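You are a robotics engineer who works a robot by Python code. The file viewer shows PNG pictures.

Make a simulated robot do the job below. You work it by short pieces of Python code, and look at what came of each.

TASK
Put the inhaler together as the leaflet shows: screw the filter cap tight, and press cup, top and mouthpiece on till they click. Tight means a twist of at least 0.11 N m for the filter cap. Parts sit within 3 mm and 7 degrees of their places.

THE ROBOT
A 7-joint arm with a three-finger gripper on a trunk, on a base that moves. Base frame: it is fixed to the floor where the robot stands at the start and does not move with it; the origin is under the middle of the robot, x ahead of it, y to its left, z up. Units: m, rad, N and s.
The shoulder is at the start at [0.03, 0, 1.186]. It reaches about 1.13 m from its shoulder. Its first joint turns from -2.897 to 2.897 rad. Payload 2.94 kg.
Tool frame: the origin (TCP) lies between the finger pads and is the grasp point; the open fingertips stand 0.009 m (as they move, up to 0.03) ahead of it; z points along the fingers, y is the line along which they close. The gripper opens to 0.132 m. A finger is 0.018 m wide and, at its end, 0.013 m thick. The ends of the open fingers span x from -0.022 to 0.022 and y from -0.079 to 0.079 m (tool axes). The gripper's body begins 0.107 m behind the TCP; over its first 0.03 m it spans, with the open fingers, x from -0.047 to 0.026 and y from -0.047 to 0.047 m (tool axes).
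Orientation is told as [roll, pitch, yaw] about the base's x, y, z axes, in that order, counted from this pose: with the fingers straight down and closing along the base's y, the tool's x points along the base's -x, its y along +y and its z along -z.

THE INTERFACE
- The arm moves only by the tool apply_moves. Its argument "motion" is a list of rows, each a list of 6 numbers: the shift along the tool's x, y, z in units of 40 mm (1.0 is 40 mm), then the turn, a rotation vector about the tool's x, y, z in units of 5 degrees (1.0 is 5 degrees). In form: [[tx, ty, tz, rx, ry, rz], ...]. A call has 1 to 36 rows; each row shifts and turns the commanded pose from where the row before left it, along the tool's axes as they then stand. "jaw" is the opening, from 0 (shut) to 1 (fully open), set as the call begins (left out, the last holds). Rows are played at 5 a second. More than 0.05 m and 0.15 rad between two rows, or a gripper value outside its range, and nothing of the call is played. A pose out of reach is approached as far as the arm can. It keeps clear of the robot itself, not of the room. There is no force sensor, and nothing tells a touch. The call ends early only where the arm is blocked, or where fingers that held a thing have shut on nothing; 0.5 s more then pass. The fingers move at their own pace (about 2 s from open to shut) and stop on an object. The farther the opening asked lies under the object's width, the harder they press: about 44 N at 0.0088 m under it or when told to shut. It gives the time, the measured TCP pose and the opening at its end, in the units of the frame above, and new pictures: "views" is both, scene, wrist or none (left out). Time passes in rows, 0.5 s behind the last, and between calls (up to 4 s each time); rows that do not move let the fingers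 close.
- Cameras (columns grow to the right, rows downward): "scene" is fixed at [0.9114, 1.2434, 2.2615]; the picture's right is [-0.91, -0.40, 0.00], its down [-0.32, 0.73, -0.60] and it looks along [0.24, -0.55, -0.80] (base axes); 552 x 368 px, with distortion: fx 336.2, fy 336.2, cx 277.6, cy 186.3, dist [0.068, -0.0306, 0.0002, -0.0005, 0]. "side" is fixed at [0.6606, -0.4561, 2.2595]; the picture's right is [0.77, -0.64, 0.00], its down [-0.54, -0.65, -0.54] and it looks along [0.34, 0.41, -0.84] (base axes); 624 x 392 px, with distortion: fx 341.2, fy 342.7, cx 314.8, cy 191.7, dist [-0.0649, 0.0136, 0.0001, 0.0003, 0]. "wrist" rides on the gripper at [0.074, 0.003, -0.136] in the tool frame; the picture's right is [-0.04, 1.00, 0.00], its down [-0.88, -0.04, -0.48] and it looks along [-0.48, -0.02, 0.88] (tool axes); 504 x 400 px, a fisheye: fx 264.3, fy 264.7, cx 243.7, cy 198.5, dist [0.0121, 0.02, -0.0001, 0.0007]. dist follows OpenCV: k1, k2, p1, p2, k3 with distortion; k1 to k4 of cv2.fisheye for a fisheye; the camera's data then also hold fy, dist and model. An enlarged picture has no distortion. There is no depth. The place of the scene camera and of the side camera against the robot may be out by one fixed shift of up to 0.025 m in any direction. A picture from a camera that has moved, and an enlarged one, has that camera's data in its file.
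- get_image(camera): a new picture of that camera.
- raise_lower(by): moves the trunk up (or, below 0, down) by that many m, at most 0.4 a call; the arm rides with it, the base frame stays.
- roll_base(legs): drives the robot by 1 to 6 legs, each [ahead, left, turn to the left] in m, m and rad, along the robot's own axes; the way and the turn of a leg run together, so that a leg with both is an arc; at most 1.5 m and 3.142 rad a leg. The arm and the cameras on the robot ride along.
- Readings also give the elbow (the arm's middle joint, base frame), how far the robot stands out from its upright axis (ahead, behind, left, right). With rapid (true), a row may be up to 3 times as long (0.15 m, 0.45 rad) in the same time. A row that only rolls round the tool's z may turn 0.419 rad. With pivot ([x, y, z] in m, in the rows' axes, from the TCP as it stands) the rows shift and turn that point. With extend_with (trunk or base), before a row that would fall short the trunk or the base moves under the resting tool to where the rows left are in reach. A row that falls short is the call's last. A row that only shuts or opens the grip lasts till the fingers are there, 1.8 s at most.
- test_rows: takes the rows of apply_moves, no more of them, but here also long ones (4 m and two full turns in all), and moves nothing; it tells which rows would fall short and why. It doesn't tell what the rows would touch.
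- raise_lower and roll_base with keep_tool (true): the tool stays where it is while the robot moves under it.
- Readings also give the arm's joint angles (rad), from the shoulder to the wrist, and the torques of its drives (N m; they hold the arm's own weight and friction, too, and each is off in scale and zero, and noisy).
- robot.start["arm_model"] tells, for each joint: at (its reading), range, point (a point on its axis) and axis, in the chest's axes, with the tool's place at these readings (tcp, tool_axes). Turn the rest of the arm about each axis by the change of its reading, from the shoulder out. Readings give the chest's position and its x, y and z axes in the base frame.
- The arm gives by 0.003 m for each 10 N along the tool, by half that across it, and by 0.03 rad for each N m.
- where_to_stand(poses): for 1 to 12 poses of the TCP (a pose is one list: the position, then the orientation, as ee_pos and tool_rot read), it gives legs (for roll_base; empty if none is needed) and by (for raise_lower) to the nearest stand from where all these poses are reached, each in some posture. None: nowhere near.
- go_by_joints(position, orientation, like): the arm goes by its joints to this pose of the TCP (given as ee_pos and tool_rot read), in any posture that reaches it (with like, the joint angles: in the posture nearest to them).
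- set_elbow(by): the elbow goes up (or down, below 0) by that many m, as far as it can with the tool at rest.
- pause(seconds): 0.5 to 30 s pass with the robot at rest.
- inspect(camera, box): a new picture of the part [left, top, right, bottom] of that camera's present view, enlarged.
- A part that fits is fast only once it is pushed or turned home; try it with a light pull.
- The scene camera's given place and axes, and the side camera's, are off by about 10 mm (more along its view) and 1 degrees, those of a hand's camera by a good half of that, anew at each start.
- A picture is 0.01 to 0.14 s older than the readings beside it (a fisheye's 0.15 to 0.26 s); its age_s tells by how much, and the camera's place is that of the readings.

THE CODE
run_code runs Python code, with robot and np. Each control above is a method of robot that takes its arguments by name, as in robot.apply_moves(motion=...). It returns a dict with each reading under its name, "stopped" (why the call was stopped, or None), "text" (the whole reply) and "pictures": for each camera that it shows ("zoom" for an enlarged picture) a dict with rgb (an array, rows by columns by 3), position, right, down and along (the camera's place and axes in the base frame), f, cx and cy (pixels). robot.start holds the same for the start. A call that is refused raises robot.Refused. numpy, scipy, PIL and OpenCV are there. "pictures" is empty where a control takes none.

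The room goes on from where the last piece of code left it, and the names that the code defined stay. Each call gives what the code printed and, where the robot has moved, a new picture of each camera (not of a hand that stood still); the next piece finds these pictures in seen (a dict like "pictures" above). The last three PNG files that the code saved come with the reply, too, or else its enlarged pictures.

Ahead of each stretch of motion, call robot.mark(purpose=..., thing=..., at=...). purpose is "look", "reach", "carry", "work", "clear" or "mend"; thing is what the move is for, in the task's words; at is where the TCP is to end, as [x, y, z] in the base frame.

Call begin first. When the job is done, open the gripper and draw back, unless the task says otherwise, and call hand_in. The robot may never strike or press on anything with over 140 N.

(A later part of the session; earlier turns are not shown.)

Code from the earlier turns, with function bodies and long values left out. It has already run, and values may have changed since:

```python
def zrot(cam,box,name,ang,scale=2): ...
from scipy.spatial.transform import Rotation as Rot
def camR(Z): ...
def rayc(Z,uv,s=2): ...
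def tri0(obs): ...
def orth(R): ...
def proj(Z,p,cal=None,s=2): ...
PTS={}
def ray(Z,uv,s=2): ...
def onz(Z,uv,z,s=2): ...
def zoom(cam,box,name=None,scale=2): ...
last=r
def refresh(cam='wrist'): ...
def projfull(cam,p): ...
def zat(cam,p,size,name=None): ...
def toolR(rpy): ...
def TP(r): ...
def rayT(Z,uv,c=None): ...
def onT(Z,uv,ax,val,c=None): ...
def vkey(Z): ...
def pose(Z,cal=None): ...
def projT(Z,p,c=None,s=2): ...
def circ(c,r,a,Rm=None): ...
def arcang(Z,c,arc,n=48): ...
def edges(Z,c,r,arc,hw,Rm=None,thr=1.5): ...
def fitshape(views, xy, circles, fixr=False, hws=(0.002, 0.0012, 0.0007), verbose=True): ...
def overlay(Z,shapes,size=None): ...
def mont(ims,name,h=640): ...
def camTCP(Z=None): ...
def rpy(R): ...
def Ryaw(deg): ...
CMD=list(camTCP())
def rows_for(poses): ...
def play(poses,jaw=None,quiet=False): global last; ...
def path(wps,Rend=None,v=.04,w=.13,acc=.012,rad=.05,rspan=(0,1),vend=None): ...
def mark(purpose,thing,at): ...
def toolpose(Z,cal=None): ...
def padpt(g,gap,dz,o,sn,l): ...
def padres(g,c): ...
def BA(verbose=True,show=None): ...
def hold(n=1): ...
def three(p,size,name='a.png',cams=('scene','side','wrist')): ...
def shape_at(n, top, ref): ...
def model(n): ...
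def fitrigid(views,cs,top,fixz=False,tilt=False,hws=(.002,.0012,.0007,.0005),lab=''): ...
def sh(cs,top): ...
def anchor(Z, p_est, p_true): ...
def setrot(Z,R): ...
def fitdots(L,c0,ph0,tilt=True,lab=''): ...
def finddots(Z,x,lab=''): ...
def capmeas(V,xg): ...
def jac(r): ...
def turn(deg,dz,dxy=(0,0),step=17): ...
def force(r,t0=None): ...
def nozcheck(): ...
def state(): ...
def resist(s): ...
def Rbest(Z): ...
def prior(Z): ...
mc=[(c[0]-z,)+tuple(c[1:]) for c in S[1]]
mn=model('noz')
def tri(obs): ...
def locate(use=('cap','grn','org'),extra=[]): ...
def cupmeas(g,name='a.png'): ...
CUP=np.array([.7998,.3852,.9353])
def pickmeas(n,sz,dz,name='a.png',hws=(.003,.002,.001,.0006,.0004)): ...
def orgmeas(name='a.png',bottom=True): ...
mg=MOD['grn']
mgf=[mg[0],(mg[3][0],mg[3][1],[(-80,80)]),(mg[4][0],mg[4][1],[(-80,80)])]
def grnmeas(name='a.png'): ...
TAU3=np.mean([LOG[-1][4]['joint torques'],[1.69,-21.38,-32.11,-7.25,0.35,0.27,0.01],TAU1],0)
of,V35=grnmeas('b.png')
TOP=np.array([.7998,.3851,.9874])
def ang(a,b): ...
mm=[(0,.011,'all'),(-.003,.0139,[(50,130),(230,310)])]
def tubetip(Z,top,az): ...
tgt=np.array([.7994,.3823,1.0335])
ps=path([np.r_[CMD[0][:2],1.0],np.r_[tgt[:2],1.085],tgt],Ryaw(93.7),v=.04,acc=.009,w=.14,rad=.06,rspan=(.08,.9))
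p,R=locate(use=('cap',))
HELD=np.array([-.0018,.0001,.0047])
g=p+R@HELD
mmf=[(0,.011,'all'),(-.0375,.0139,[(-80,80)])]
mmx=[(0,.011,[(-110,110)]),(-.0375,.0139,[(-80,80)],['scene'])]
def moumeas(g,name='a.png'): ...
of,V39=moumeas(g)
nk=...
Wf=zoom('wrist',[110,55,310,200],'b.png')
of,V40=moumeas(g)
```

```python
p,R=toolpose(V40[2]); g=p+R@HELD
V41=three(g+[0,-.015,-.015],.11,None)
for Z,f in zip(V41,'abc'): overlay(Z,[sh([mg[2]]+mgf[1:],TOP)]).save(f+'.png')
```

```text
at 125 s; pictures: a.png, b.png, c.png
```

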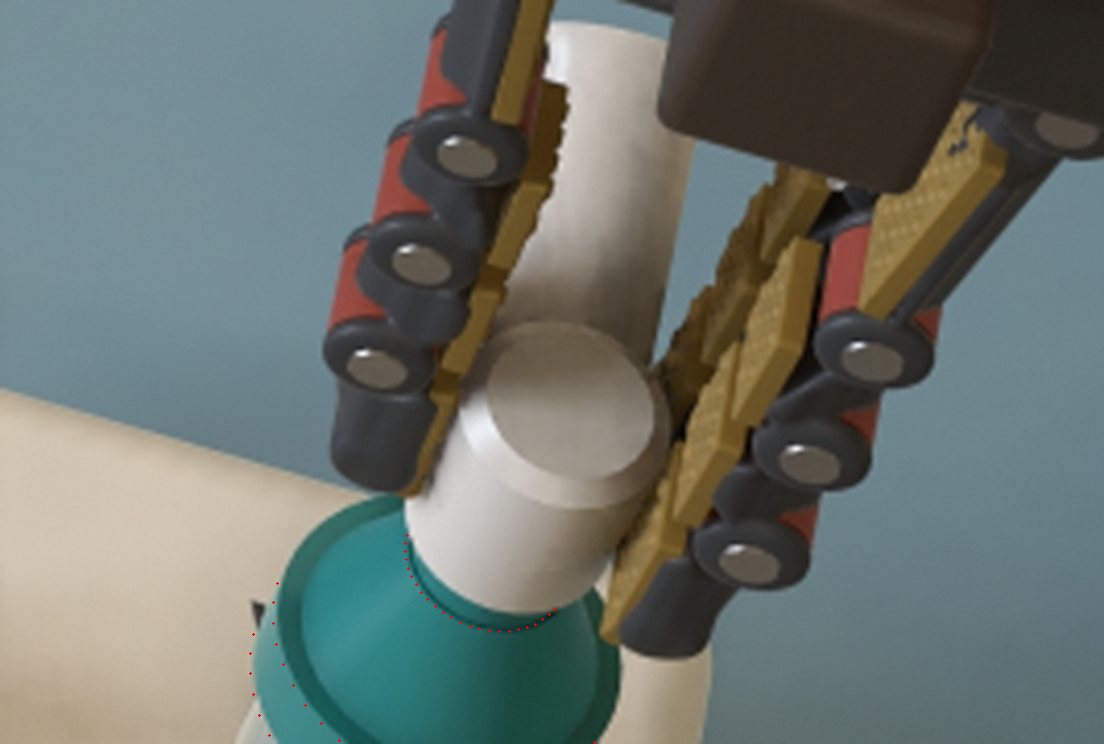

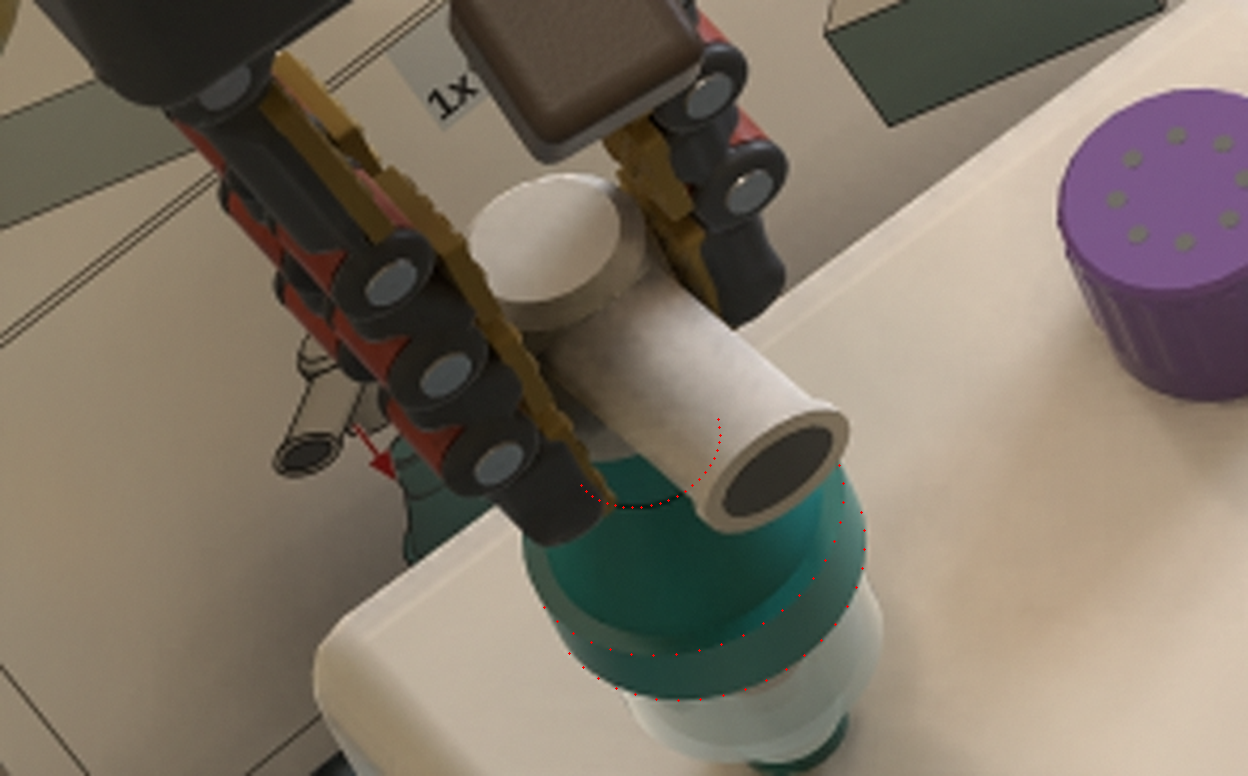

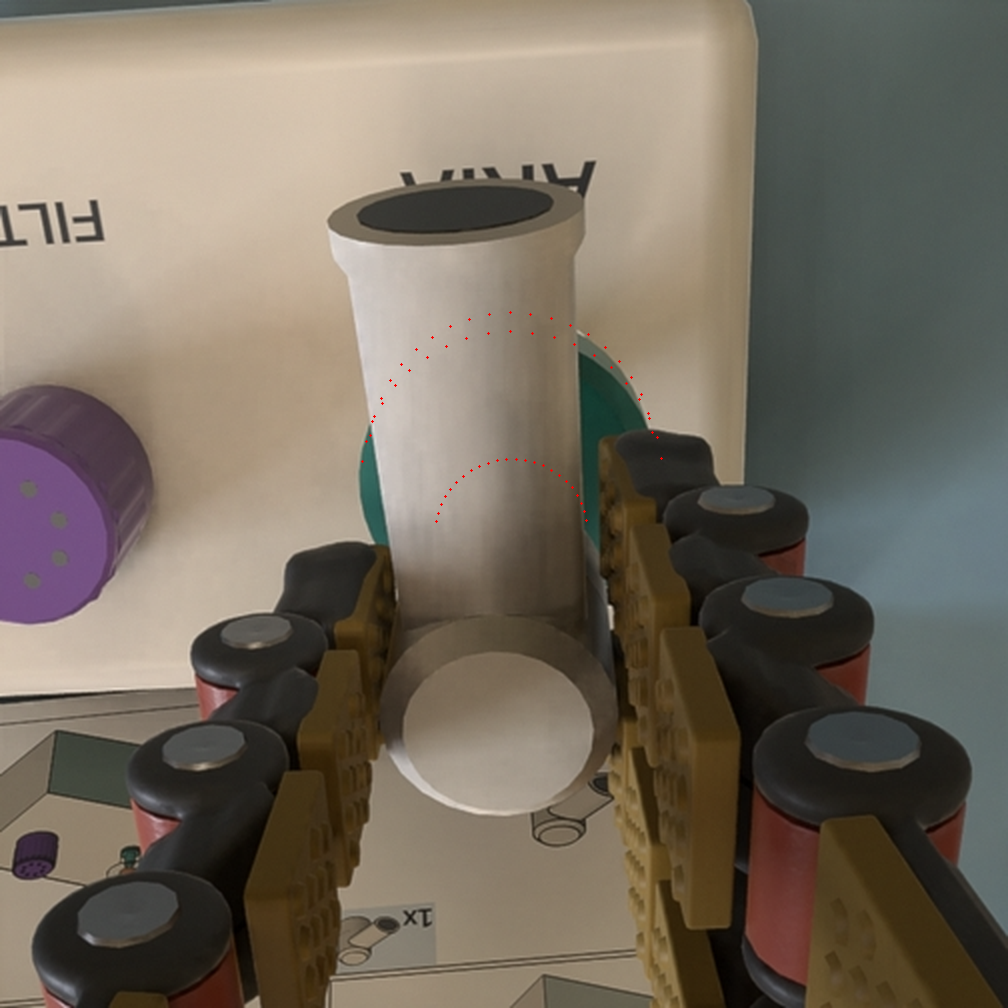

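```python
def moupose(topobs,tipobs,lab):
    t=tri(topobs); e=tri(tipobs); d=e-t
    el=np.degrees(np.arctan2(d[2],np.hypot(*d[:2])))+np.degrees(np.arctan2(.0049,.057))
    print(lab,'top',(t-TOP)*1000,'tip-top',d*1000,np.linalg.norm(d),'pitch up',el,'heading',ang(t,e)); return t,e,el
t,e,el=moupose([(V41[0],(571,407)),(V41[1],(545,241))],[(V41[1],(777,471)),(V41[2],(455,209))],'now')
print(proj(V41[2],t))
q=fitrigid(V41[:2],mmx+[(-.003,.0139,[(-70,70)],['scene'])],t,tilt=True,hws=(.003,.002,.001,.0006,.0005)); print((q-TOP)*1000)
t0,e0,el0=moupose([(V39[0],proj(V39[0],TOP+np.array([-1.4975,-.2845,43.465])/1000)),(V39[1],proj(V39[1],TOP+np.array([-1.4975,-.2845,43.465])/1000))],[(V39[1],(236+488*776/640,463*776/640)),(Wf,(675,394))],'before')
```

```text
now top [ 0.6433  5.5022 33.8353] tip-top [  6.2697 -56.4154   2.917 ] 0.05683762480316189 pitch up 7.855198328215415 heading -83.65847417684884
[506.0919 730.9971]
 top [0.8001 0.3905 1.0217] tilt deg [-6.6  0.6] med 0.08 n 77
[ 0.3276  5.4406 34.3049]
before top [-1.4975 -0.2845 43.465 ] tip-top [  6.0424 -56.5666  -5.4086] 0.05714493938510526 pitch up -0.5176753995049417 heading -83.90287474508307
at 125 s; pictures: none, as the robot has not moved
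```

```python
p,R=toolpose(V41[2])
tw=onz(V41[2],(498,735),t[2]); ew=onz(V41[2],(455,209),e[2]); print((tw-TOP)*1000,ang(tw,ew))
HELD=R.T@(tw-p); print('held',HELD*1000)
hd=ang(tw,ew)
ax=np.array([np.cos(np.radians(5)),np.sin(np.radians(5)),0])
Q=Rot.from_rotvec([0,0,np.radians(-85.4-hd)])*Rot.from_rotvec(ax*np.radians(7.5))
R1=Q.as_matrix()@CMD[1]
top_t=TOP+[.0006,.0001,.0335]   # wrist-based frame: its bias is about (+0.6,+0.7) mm
p1=top_t-R1@HELD-np.array([.0008,.0014,.002]); print(p1,(p1-CMD[0])*1000)
p0=CMD[0].copy(); ps=[(p0+[0,.001,.004],CMD[1])]
for u in np.linspace(0,1,6)[1:]:
    ps.append((ps[0][0]*(1-u)+p1*u,Rot.from_rotvec(Q.as_rotvec()*u).as_matrix()@CMD[1]))
mark('mend','mouthpiece',p1)
play(ps); print(force(last,TAU3))
refresh(); p,R=locate(use=('cap',)); g=p+R@HELD; print((g-TOP)*1000)
V42=three(g+[0,-.015,-.015],.11,None)
q=fitrigid(V42[:2],mmx+[(-.003,.0139,[(-70,70)],['scene'])],g,tilt=True,hws=(.002,.001,.0006,.0005)); print((q-TOP)*1000)
for Z,f in zip(V42,'abc'): overlay(Z,[sh([mg[2]]+mgf[1:],TOP),sh(mmx,q)]).save(f+'.png')
```

```text
[ 1.5559  6.0521 33.8353] -84.48849842341687
held [-4.5937 -0.1766  3.513 ]
[0.7997 0.3788 1.0218] [-0.523  -3.6151  4.284 ]
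t 127.0 cmd [0.7997 0.3788 1.0218] [ 0.003  -0.1309  1.6193] 
 cam-cmd [1.5369 0.6894 0.7877] [-0.0005  0.001   0.0016] ee-cmd [1.923  0.6151 2.116 ] gap 0.027 
 q [0.686, 0.454, 0.408, 1.332, 0.103, 0.838, -0.646] tau [2.15, -19.28, -31.0, -6.43, 0.62, 0.25, -0.06] [-0.249, 0.291] None ["joints allow a turn about the tool's z of: [3.491, -2.269]"]
(array([-0.4,  1. , -3.3]), np.float64(-0.01))
locate 1 res [-1.   0.9  0.1  0.3  0.3  0.3  0.2  0.2] 
 tool-cmd [0.4468 1.7865 1.5689] [ 0.0039 -0.132   1.6211]
[ 0.2343  0.4896 33.0746]
 top [0.7997 0.3853 1.021 ] tilt deg [-1.9  1.3] med 0.07 n 80
[-0.1306  0.17   33.6044]
at 127 s; pictures: scene, wrist, side, a.png, b.png, c.png
```

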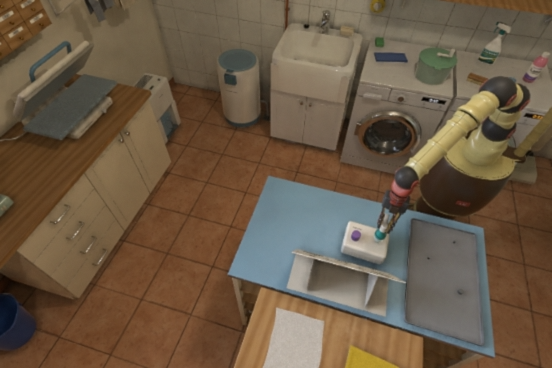

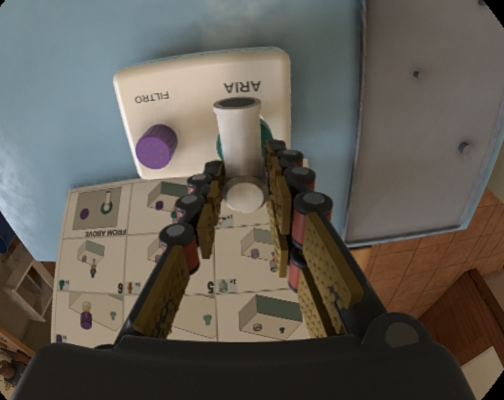

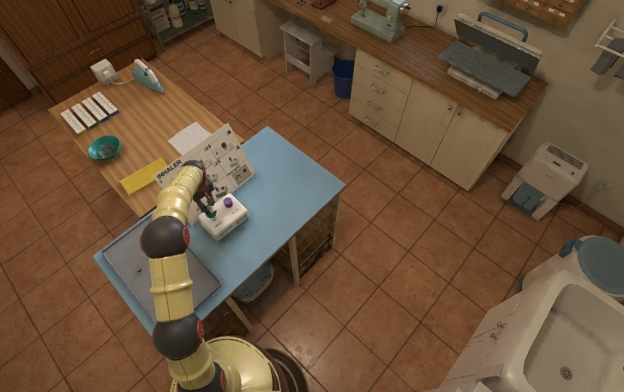

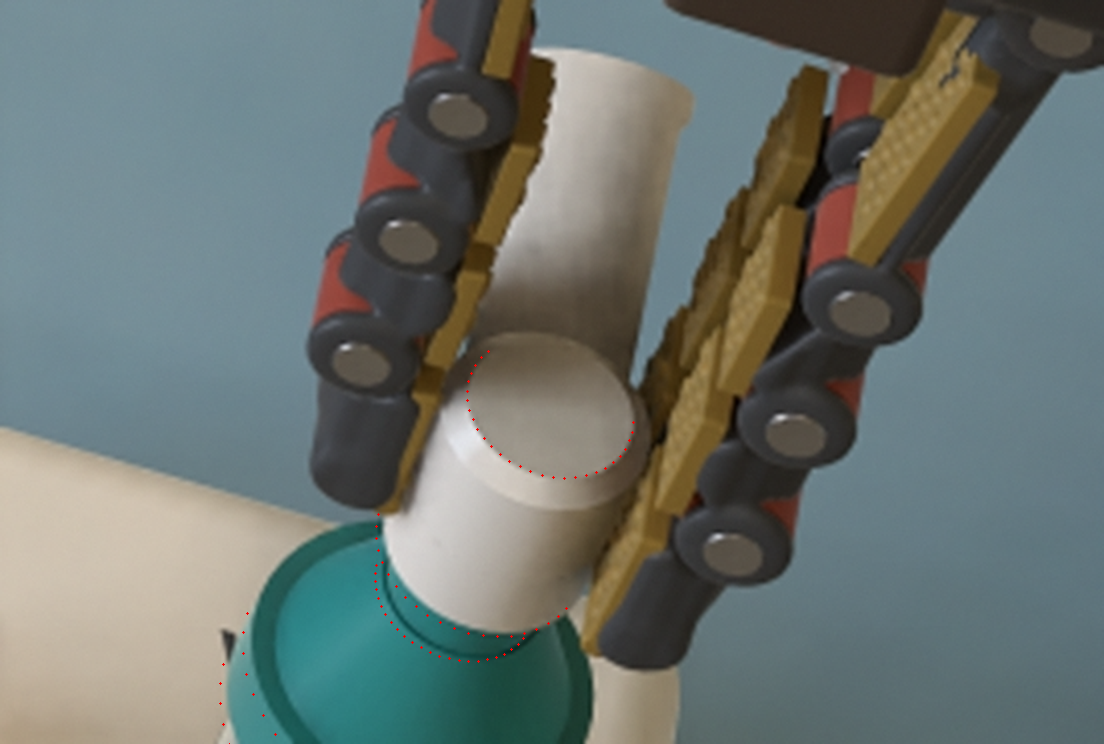

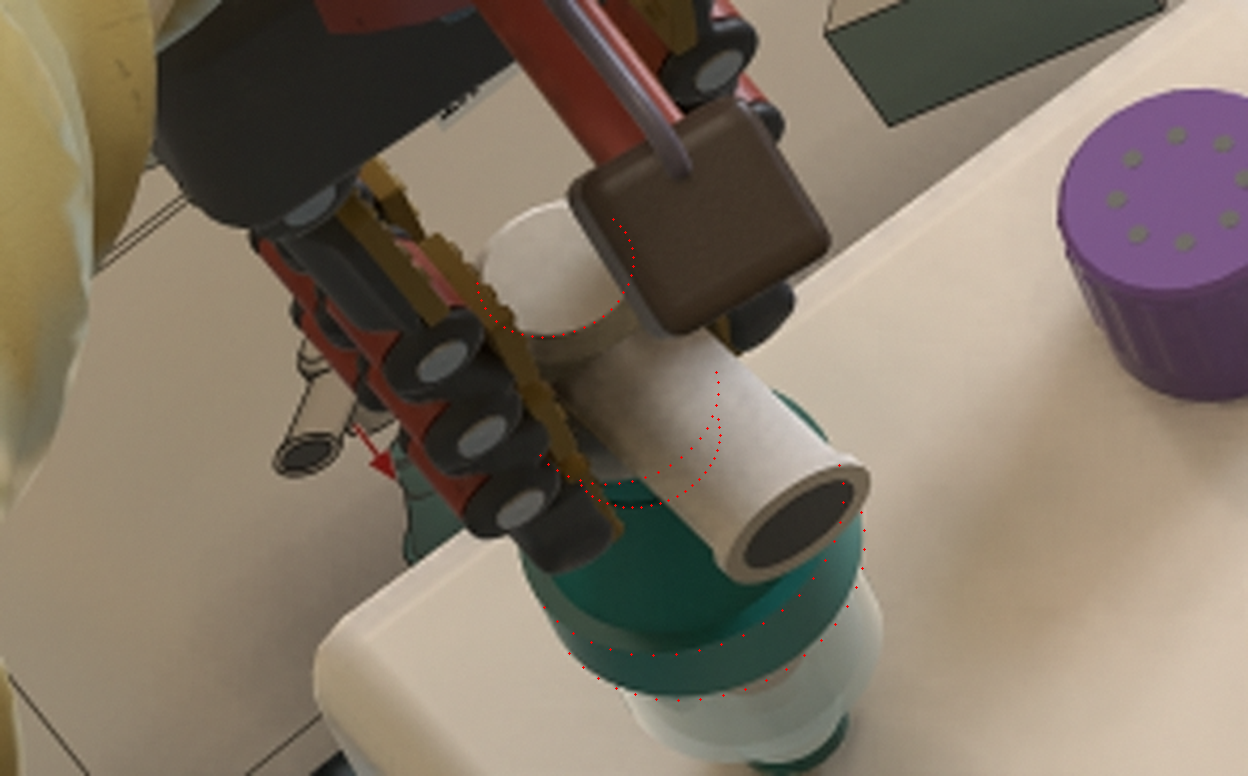

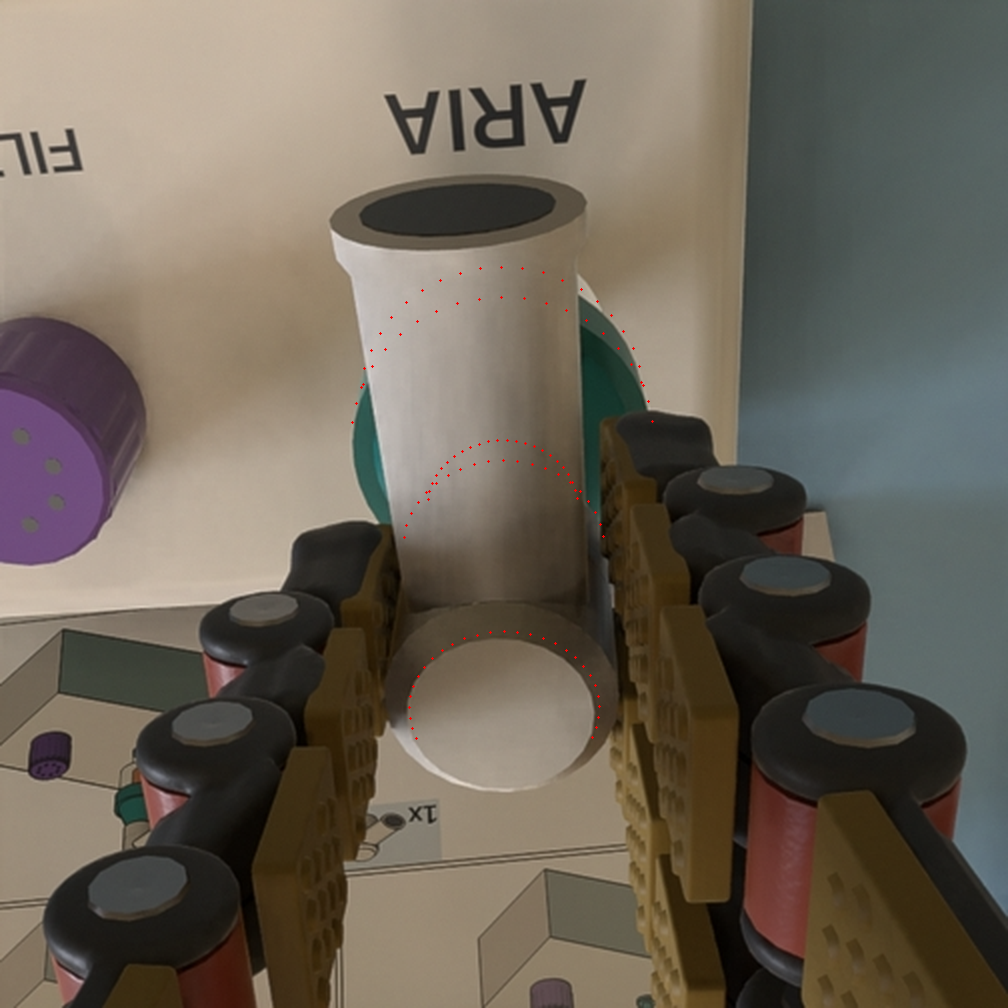

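```python
mgs=[(mg[2][0],mg[2][1],[(-70,50)],['scene']),(mg[3][0],mg[3][1],[(-100,100)]),mgf[2]]
def stack(name='a.png'):
    V=three(CUP+[0,0,.0],.10,None,cams=('scene','side'))
    nk=fitrigid(V,mgs,TOP,tilt=False,hws=(.0015,.001,.0006,.0005),lab='top'); print((nk-TOP)*1000)
    nk2=fitrigid(V,mgs,TOP,tilt=True,hws=(.0015,.001,.0006,.0005),lab='top'); print((nk2-TOP)*1000)
    cu=fitrigid(V,[mc[3]],CUP,hws=(.0012,.0008,.0005),lab='cup'); print((cu-CUP)*1000)
    nz=fitrigid(V,[(mn[2][0],mn[2][1],[(-50,50)])],PTS['noz'],hws=(.001,.0006,.0005),lab='noz'); print((nz-PTS['noz'])*1000)
    mont([overlay(Z,[sh(mgs,TOP),sh(mc[3:],CUP),sh(mn[2:],PTS['noz'])]) for Z in V],name,800); return V
V43=stack()
nk=fitrigid(V39[:2],mgs,TOP,hws=(.0015,.001,.0006,.0005),lab='top before'); print((nk-TOP)*1000)
cu=fitrigid(V35[:2],[mc[3]],CUP,hws=(.0012,.0008,.0005),lab='cup before'); print((cu-CUP)*1000)
e2=tri([(V42[1],(799,522)),(V42[2],(457,210))]); d=e2-q; print(d*1000,np.degrees(np.arctan2(d[2],np.hypot(*d[:2])))+4.91,ang(q,e2))
```

```text
top top [0.7992 0.3851 0.9888] tilt deg [-0.  0.] med 0.11 n 94
[-0.6012  0.0398  1.4069]
top top [0.799  0.3855 0.9887] tilt deg [-0.6 -0.3] med 0.11 n 95
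[-0.8361  0.3781  1.3492]
cup top [0.7996 0.3851 0.9355] tilt deg [ 0. -0.] med 0.1 n 44
[-0.1891 -0.1278  0.2129]
noz top [0.7998 0.3851 0.9012] tilt deg [ 0. -0.] med 0.07 n 26
[ 0.0755 -0.1066 -0.028 ]
top before top [0.7997 0.385  0.9878] tilt deg [-0.  0.] med 0.13 n 89
[-0.0769 -0.1223  0.4439]
cup before top [0.7997 0.385  0.9356] tilt deg [ 0. -0.] med 0.09 n 43
[-0.1105 -0.1542  0.2657]
[  5.4599 -55.4061  -4.2567] 0.5378134414526823 -84.37202460616697
at 127 s; pictures: a.png
```

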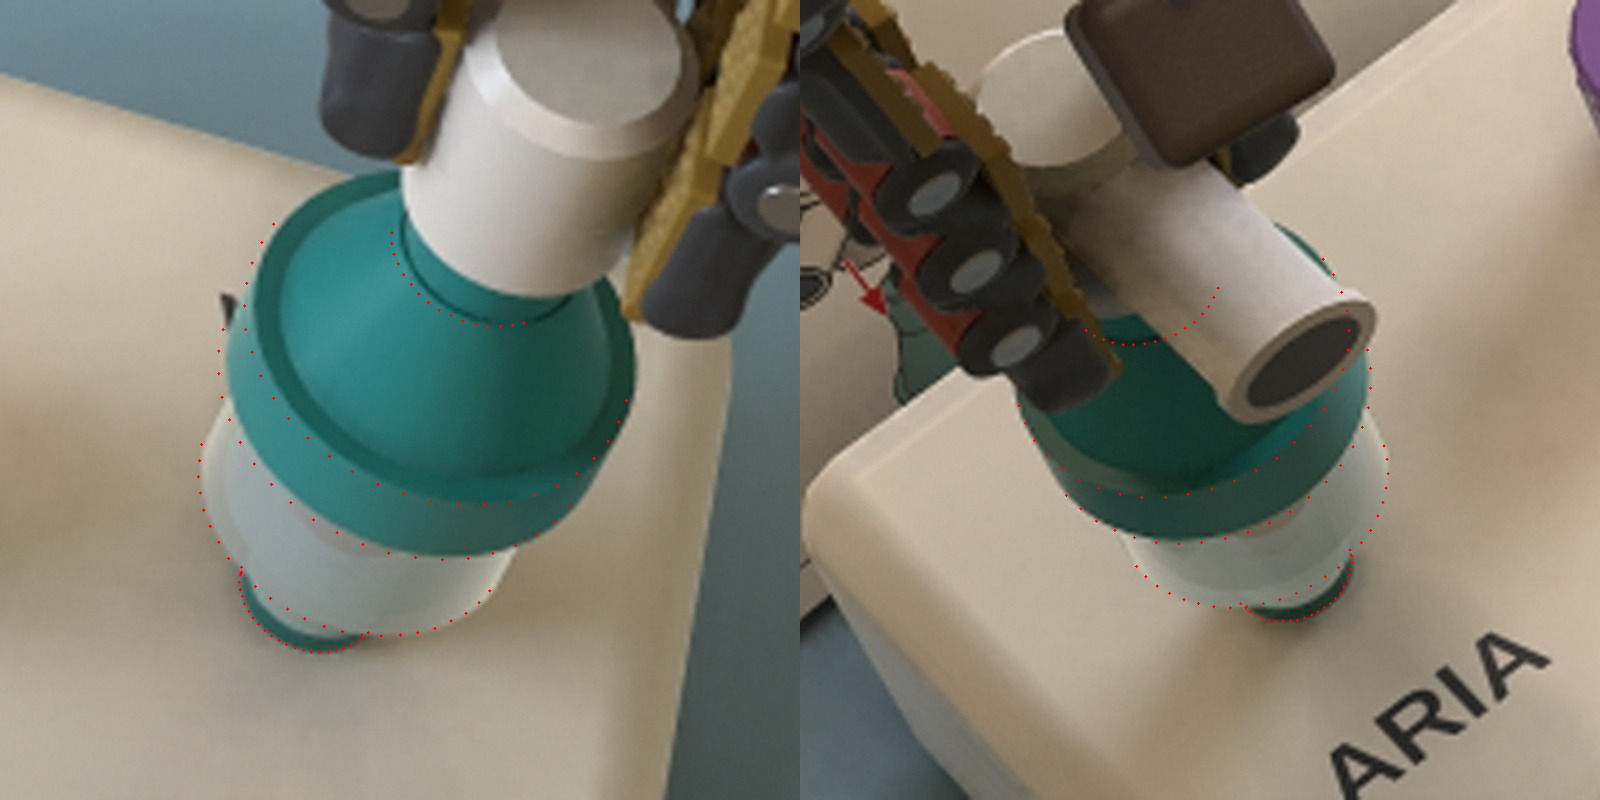

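```python
TAU4=np.array(last['joint torques'])
play(path([CMD[0]+[.0003,0,-.004]],v=.0015,acc=.0015)); print(force(last,TAU4))
def moumeas2():
    refresh(); p,R=locate(use=('cap',)); g=p+R@HELD; print('pred',(g-TOP)*1000)
    V=three(g+[0,-.0,-.015],.08,None)
    q=fitrigid(V[:2],mmx+[(-.003,.0139,[(-70,70)],['scene'])],g,tilt=True,hws=(.0015,.001,.0006,.0005),lab='mou'); print((q-TOP)*1000)
    mont([overlay(Z,[sh(mmx,q)]) for Z in V],'b.png'); return q
q=moumeas2(); V44=stack()
```

```text
t 128.1 cmd [0.8    0.3788 1.0178] [ 0.003  -0.1309  1.6193] 
 cam-cmd [0.7762 1.4348 2.18  ] [-0.0017  0.0027  0.0021] ee-cmd [1.223  1.0151 3.616 ] gap 0.027 
 q [0.686, 0.457, 0.41, 1.33, 0.103, 0.834, -0.646] tau [1.99, -18.81, -30.34, -6.62, 0.62, 0.13, -0.09] [-0.249, 0.291] None ["joints allow a turn about the tool's z of: [3.491, -2.269]"]
(array([ 0.2,  0.6, -0.8]), np.float64(-0.03))
locate 1 res [-0.4  0.4  0.   0.1  0.1  0.1  0.1  0.1] 
 tool-cmd [0.5131 1.6744 2.9531] [ 0.0041 -0.1306  1.6209]
pred [ 0.6009  0.3735 30.4518]
mou top [0.7996 0.3856 1.0178] tilt deg [-2.   1.4] med 0.08 n 80
[-0.2039  0.5429 30.4486]
top top [0.7992 0.3853 0.9888] tilt deg [-0.  0.] med 0.14 n 96
[-0.5915  0.2024  1.3901]
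top top [0.799  0.3859 0.9888] tilt deg [-1.  -0.2] med 0.09 n 96
[-0.7848  0.7581  1.3548]
cup top [0.7996 0.3851 0.9355] tilt deg [0. 0.] med 0.1 n 44
[-0.174  -0.1119  0.2222]
noz top [0.7998 0.3851 0.9012] tilt deg [ 0. -0.] med 0.06 n 26
[ 0.0742 -0.1251 -0.0364]
at 128 s; pictures: scene, wrist, side, b.png, a.png
```

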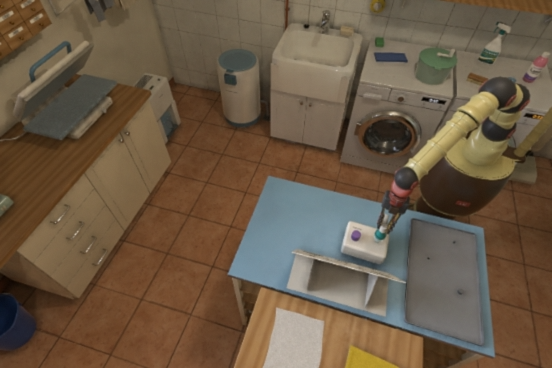

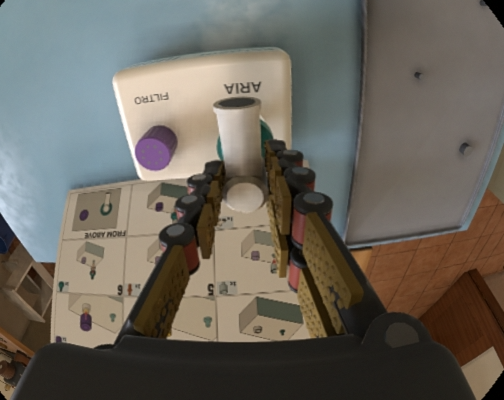

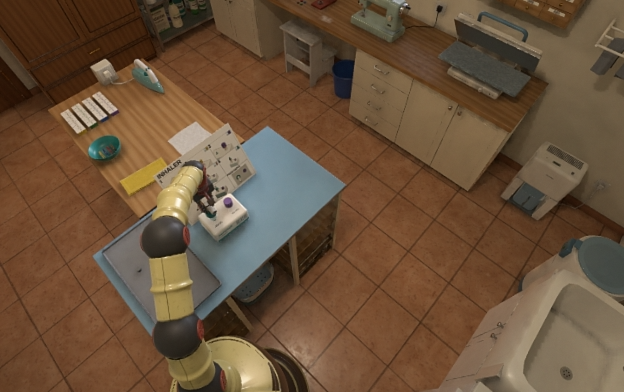

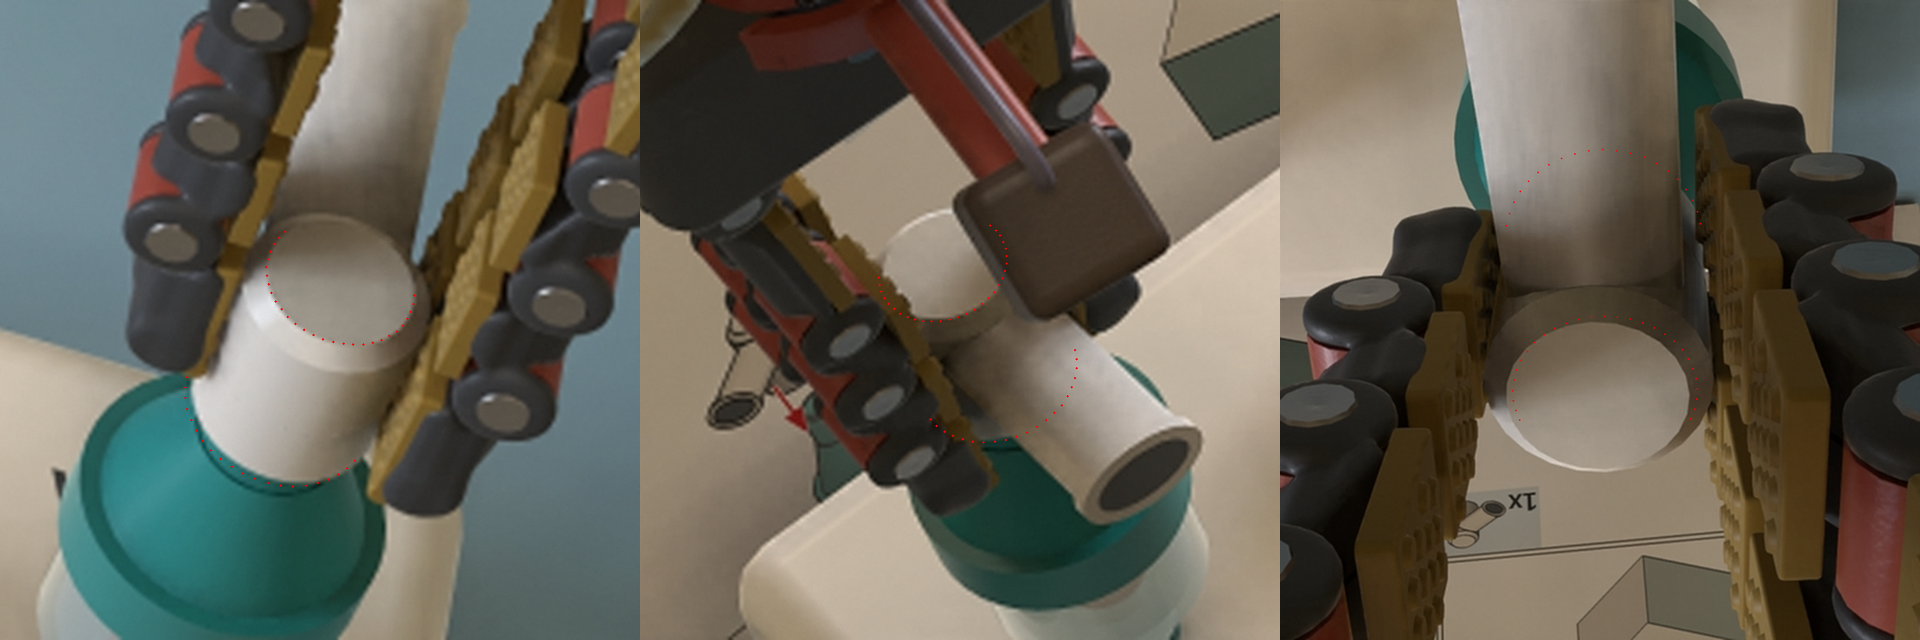

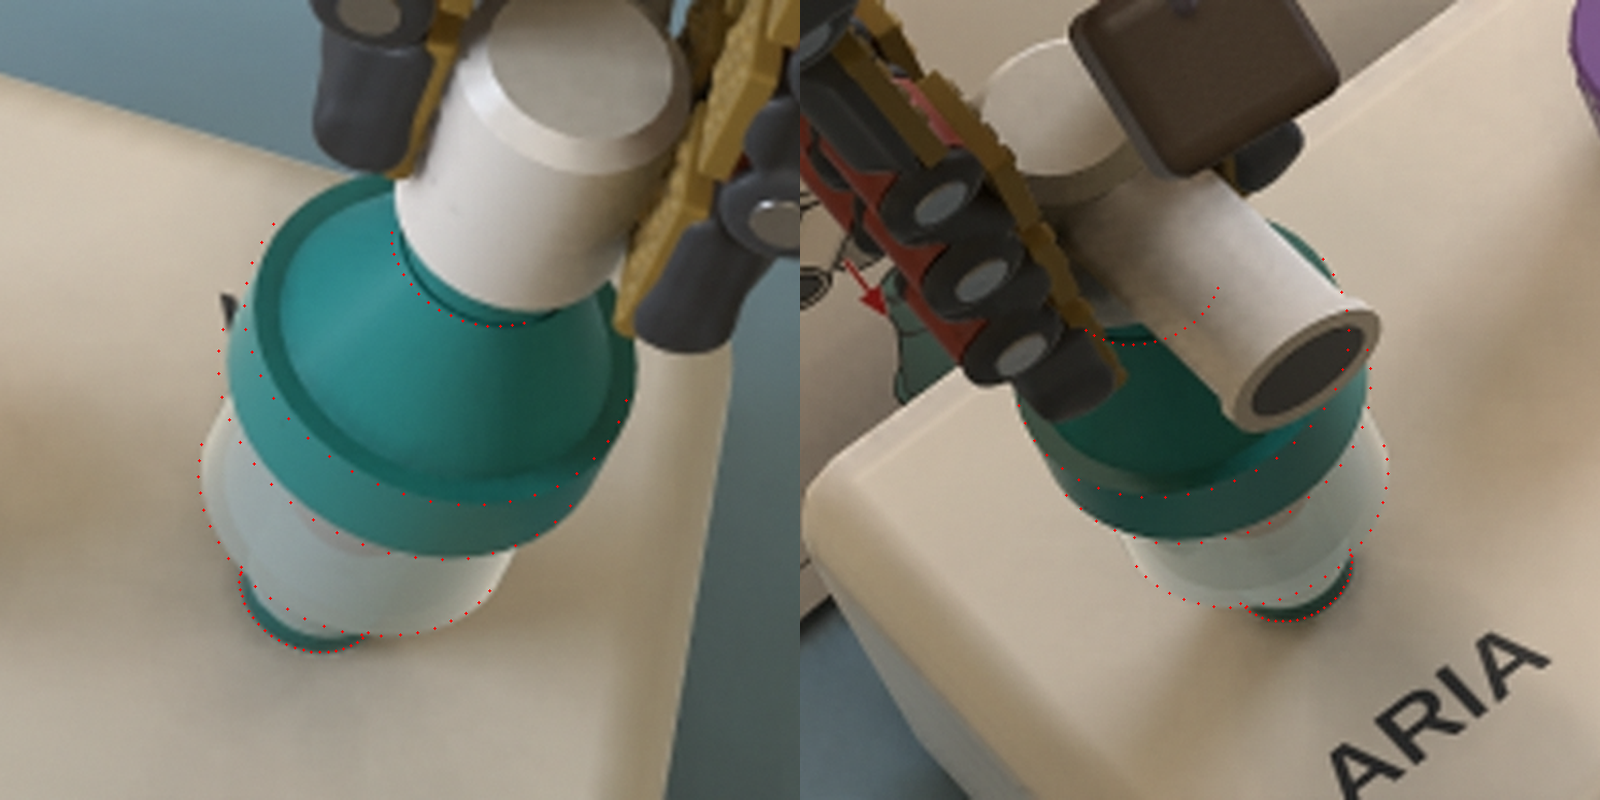

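```python
play(path([CMD[0]+[0,0,-.0033]],v=.002,acc=.002)); print(force(last,TAU4))
q=moumeas2()
mark('mend','top',[.7997,.385,.970])
play(hold(),jaw=.062,quiet=True)
tgt=np.array([.7995,.3842,.9675])
play(path([np.r_[tgt[:2],.995],tgt],Ryaw(93),v=.012,acc=.006,w=.05,rad=.008,rspan=(0,.6)))
TAU5=np.array(last['joint torques'])
refresh(); p,R=locate(use=('cap',)); print('skirt in tool',R.T@(TOP+[0,0,-.043]-p)*1000)
V45=three(TOP-[0,0,.02],.13)
```

```text
t 128.8 cmd [0.8    0.3788 1.0145] [ 0.003  -0.1309  1.6193] 
 cam-cmd [1.484  0.9281 3.3896] [0.0007 0.0013 0.0016] ee-cmd [0.923  1.1151 3.716 ] gap 0.027 
 q [0.688, 0.459, 0.412, 1.33, 0.103, 0.829, -0.648] tau [0.77, -18.06, -28.37, -6.27, 0.54, 0.33, 0.03] [-0.249, 0.291] None ["joints allow a turn about the tool's z of: [3.491, -2.269]"]
(array([-0.4,  0.3, -2.2]), np.float64(0.09))
locate 1 res [-0.2  0.2  0.   0.1  0.1  0.1  0.   0. ] 
 tool-cmd [0.9709 1.2315 3.5775] [ 0.0035 -0.1319  1.6207]
pred [ 1.0614 -0.0656 27.7827]
mou top [0.8001 0.3853 1.0155] tilt deg [-1.9  1.4] med 0.07 n 79
[ 0.3124  0.2357 28.0845]
t 132.4 cmd [0.7995 0.3842 0.9675] [0.     0.     1.6232] 
 cam-cmd [-0.129   0.9785  1.6492] [-0.002   0.0006 -0.0018] ee-cmd [0.9 0.9 2.5] gap 0.0621 
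 q [0.653, 0.593, 0.393, 1.236, 0.002, 0.915, -0.546] tau [2.24, -21.83, -32.69, -7.03, 0.48, 0.34, -0.06] [-0.249, 0.291] None ["joints allow a turn about the tool's z of: [3.491, -2.443]"]
locate 1 res [ 0.1  1.2  0.6  0.4 -0.1  0.1 -0.   0.3] 
 tool-cmd [0.5698 2.4733 2.91  ] [ 0.0003 -0.0001  1.6221]
skirt in tool [ 1.5594  0.3421 26.01  ]
at 132 s; pictures: scene, wrist, side, b.png, a.png
```

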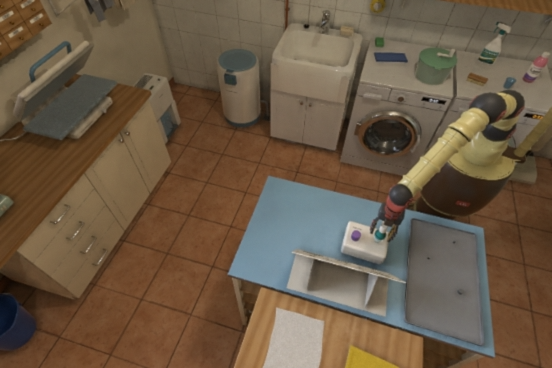

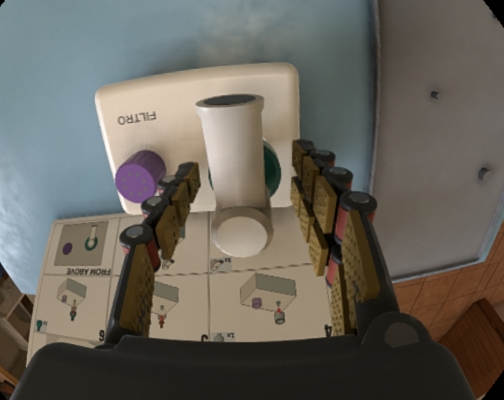

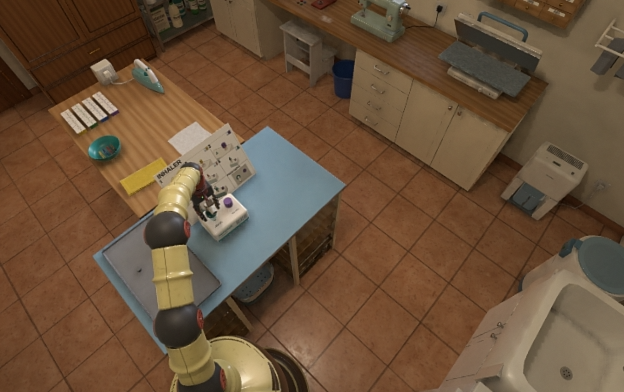

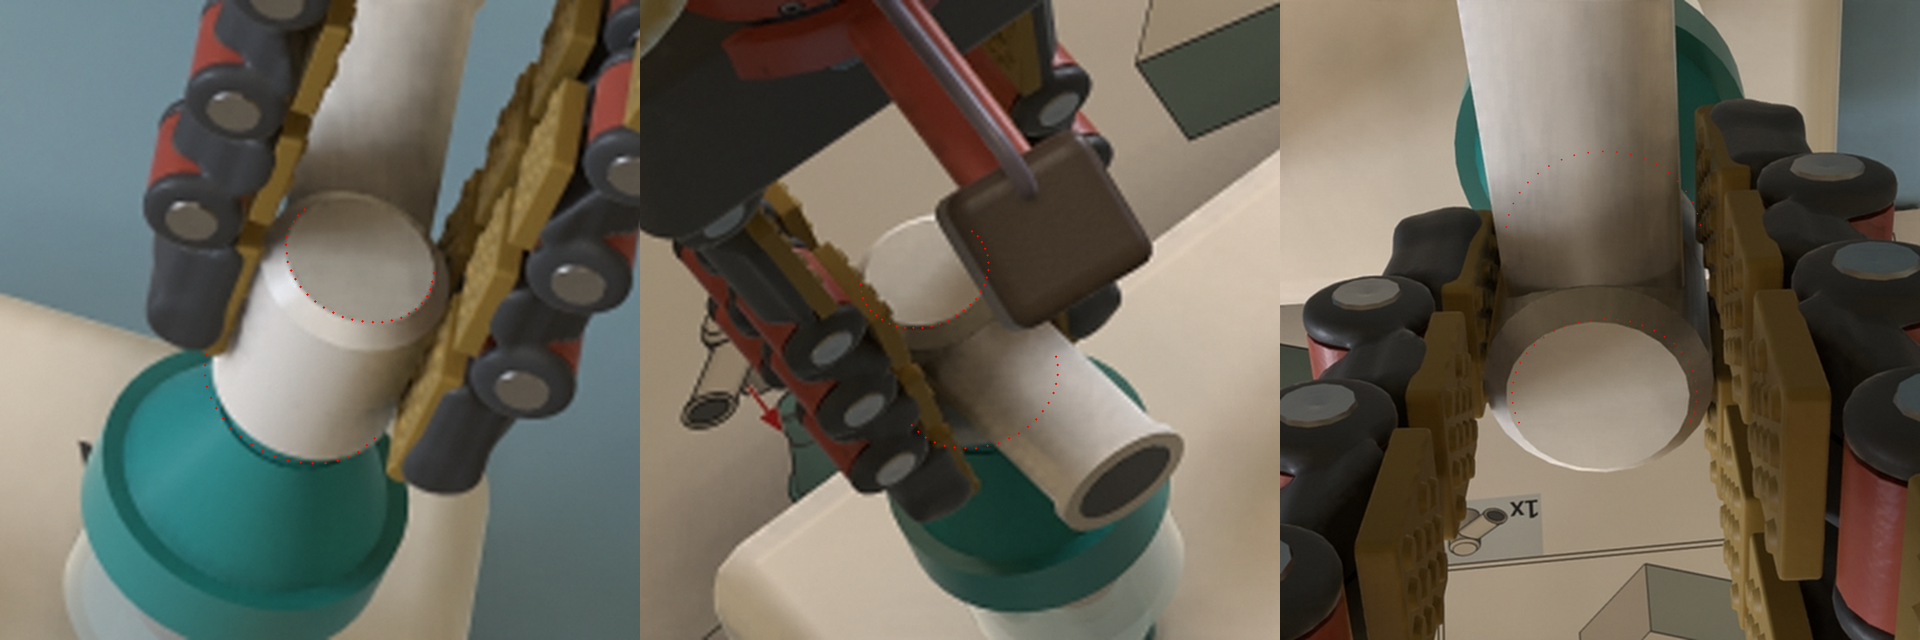

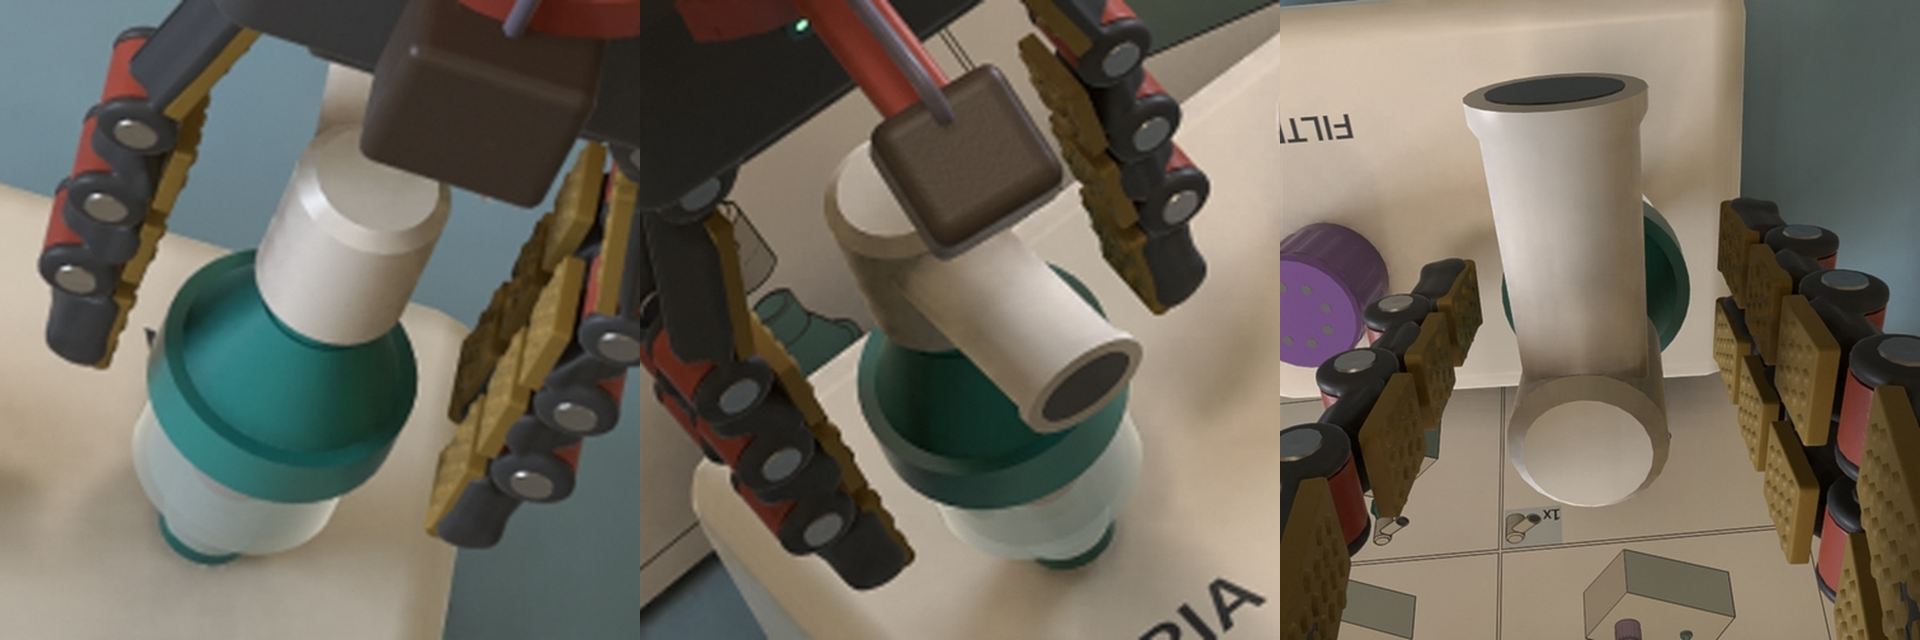

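```python
Z=zat('wrist',TOP-[0,0,.038],.08)
sk=fitrigid([Z],[(mg[3][0],mg[3][1],[(60,110),(250,300)])],TOP+[0,0,.001],True,hws=(.002,.001,.0005),lab='skirt w'); e=R.T@(sk-p)*1000; print(e)
play([(CMD[0]+[0,-.0006,-.001],CMD[1])]*4,jaw=.039); print(force(last,TAU5))
mgs=[(mg[3][0],mg[3][1],[(-70,70)]),(mg[4][0],mg[4][1],[(-65,65)])]
V46=stack()
zg=CMD[0][2]
play(path([CMD[0]+[0,-.0004,-.010]],v=.002,acc=.002)); print(force(last,TAU5))
V47=stack('b.png')
```

```text
skirt w top [0.801  0.3845 0.9884] tilt deg [0. 0.] med 0.07 n 7
[  2.252   -0.832  -17.9904]
t 133.3 cmd [0.7995 0.3836 0.9665] [0.     0.     1.6232] 
 cam-cmd [0.1412 1.4974 2.8528] [-0.0034  0.002  -0.0012] ee-cmd [0.5 1.6 2.5] gap 0.0463 
 q [0.653, 0.593, 0.394, 1.236, 0.002, 0.915, -0.548] tau [1.79, -21.35, -32.15, -6.87, 0.56, 0.61, -0.09] [-0.249, 0.291] None ["joints allow a turn about the tool's z of: [3.491, -2.443]"]
(array([-0.8, -0.6, -0. ]), np.float64(-0.03))
top top [0.7994 0.385  0.9878] tilt deg [-0. -0.] med 0.09 n 60
[-0.3969 -0.0688  0.4229]
top top [0.7991 0.3851 0.9878] tilt deg [-0.2 -0.5] med 0.07 n 60
[-0.7104  0.0232  0.3992]
cup top [0.7996 0.3851 0.9355] tilt deg [0. 0.] med 0.11 n 44
[-0.1793 -0.1274  0.202 ]
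noz top [0.7997 0.3851 0.9012] tilt deg [ 0. -0.] med 0.07 n 26
[ 0.0614 -0.1056 -0.0191]
t 134.8 cmd [0.7995 0.3832 0.9565] [0.     0.     1.6232] 
 cam-cmd [ 0.2331  1.9102 12.768 ] [-0.0018  0.0019 -0.001 ] ee-cmd [ 0.5  2.  12.5] gap 0.0463 
 q [0.654, 0.602, 0.391, 1.227, 0.003, 0.916, -0.55] tau [1.83, -12.85, -19.63, -3.47, 0.28, -0.2, -0.13] [-0.249, 0.291] None ["joints allow a turn about the tool's z of: [3.491, -2.443]"]
(array([  1.4,   1.7, -16.5]), np.float64(-0.07))
top top [0.7995 0.385  0.9877] tilt deg [-0. -0.] med 0.08 n 59
[-0.327  -0.0837  0.3489]
top top [0.7992 0.3852 0.9877] tilt deg [-0.2 -0.4] med 0.05 n 58
[-0.5881  0.0502  0.3363]
cup top [0.7996 0.3851 0.9355] tilt deg [0. 0.] med 0.08 n 43
[-0.1858 -0.1198  0.1877]
noz top [0.7998 0.3851 0.9012] tilt deg [ 0. -0.] med 0.07 n 26
[ 0.0698 -0.1109 -0.0325]
at 135 s; pictures: scene, wrist, side, a.png, b.png
```

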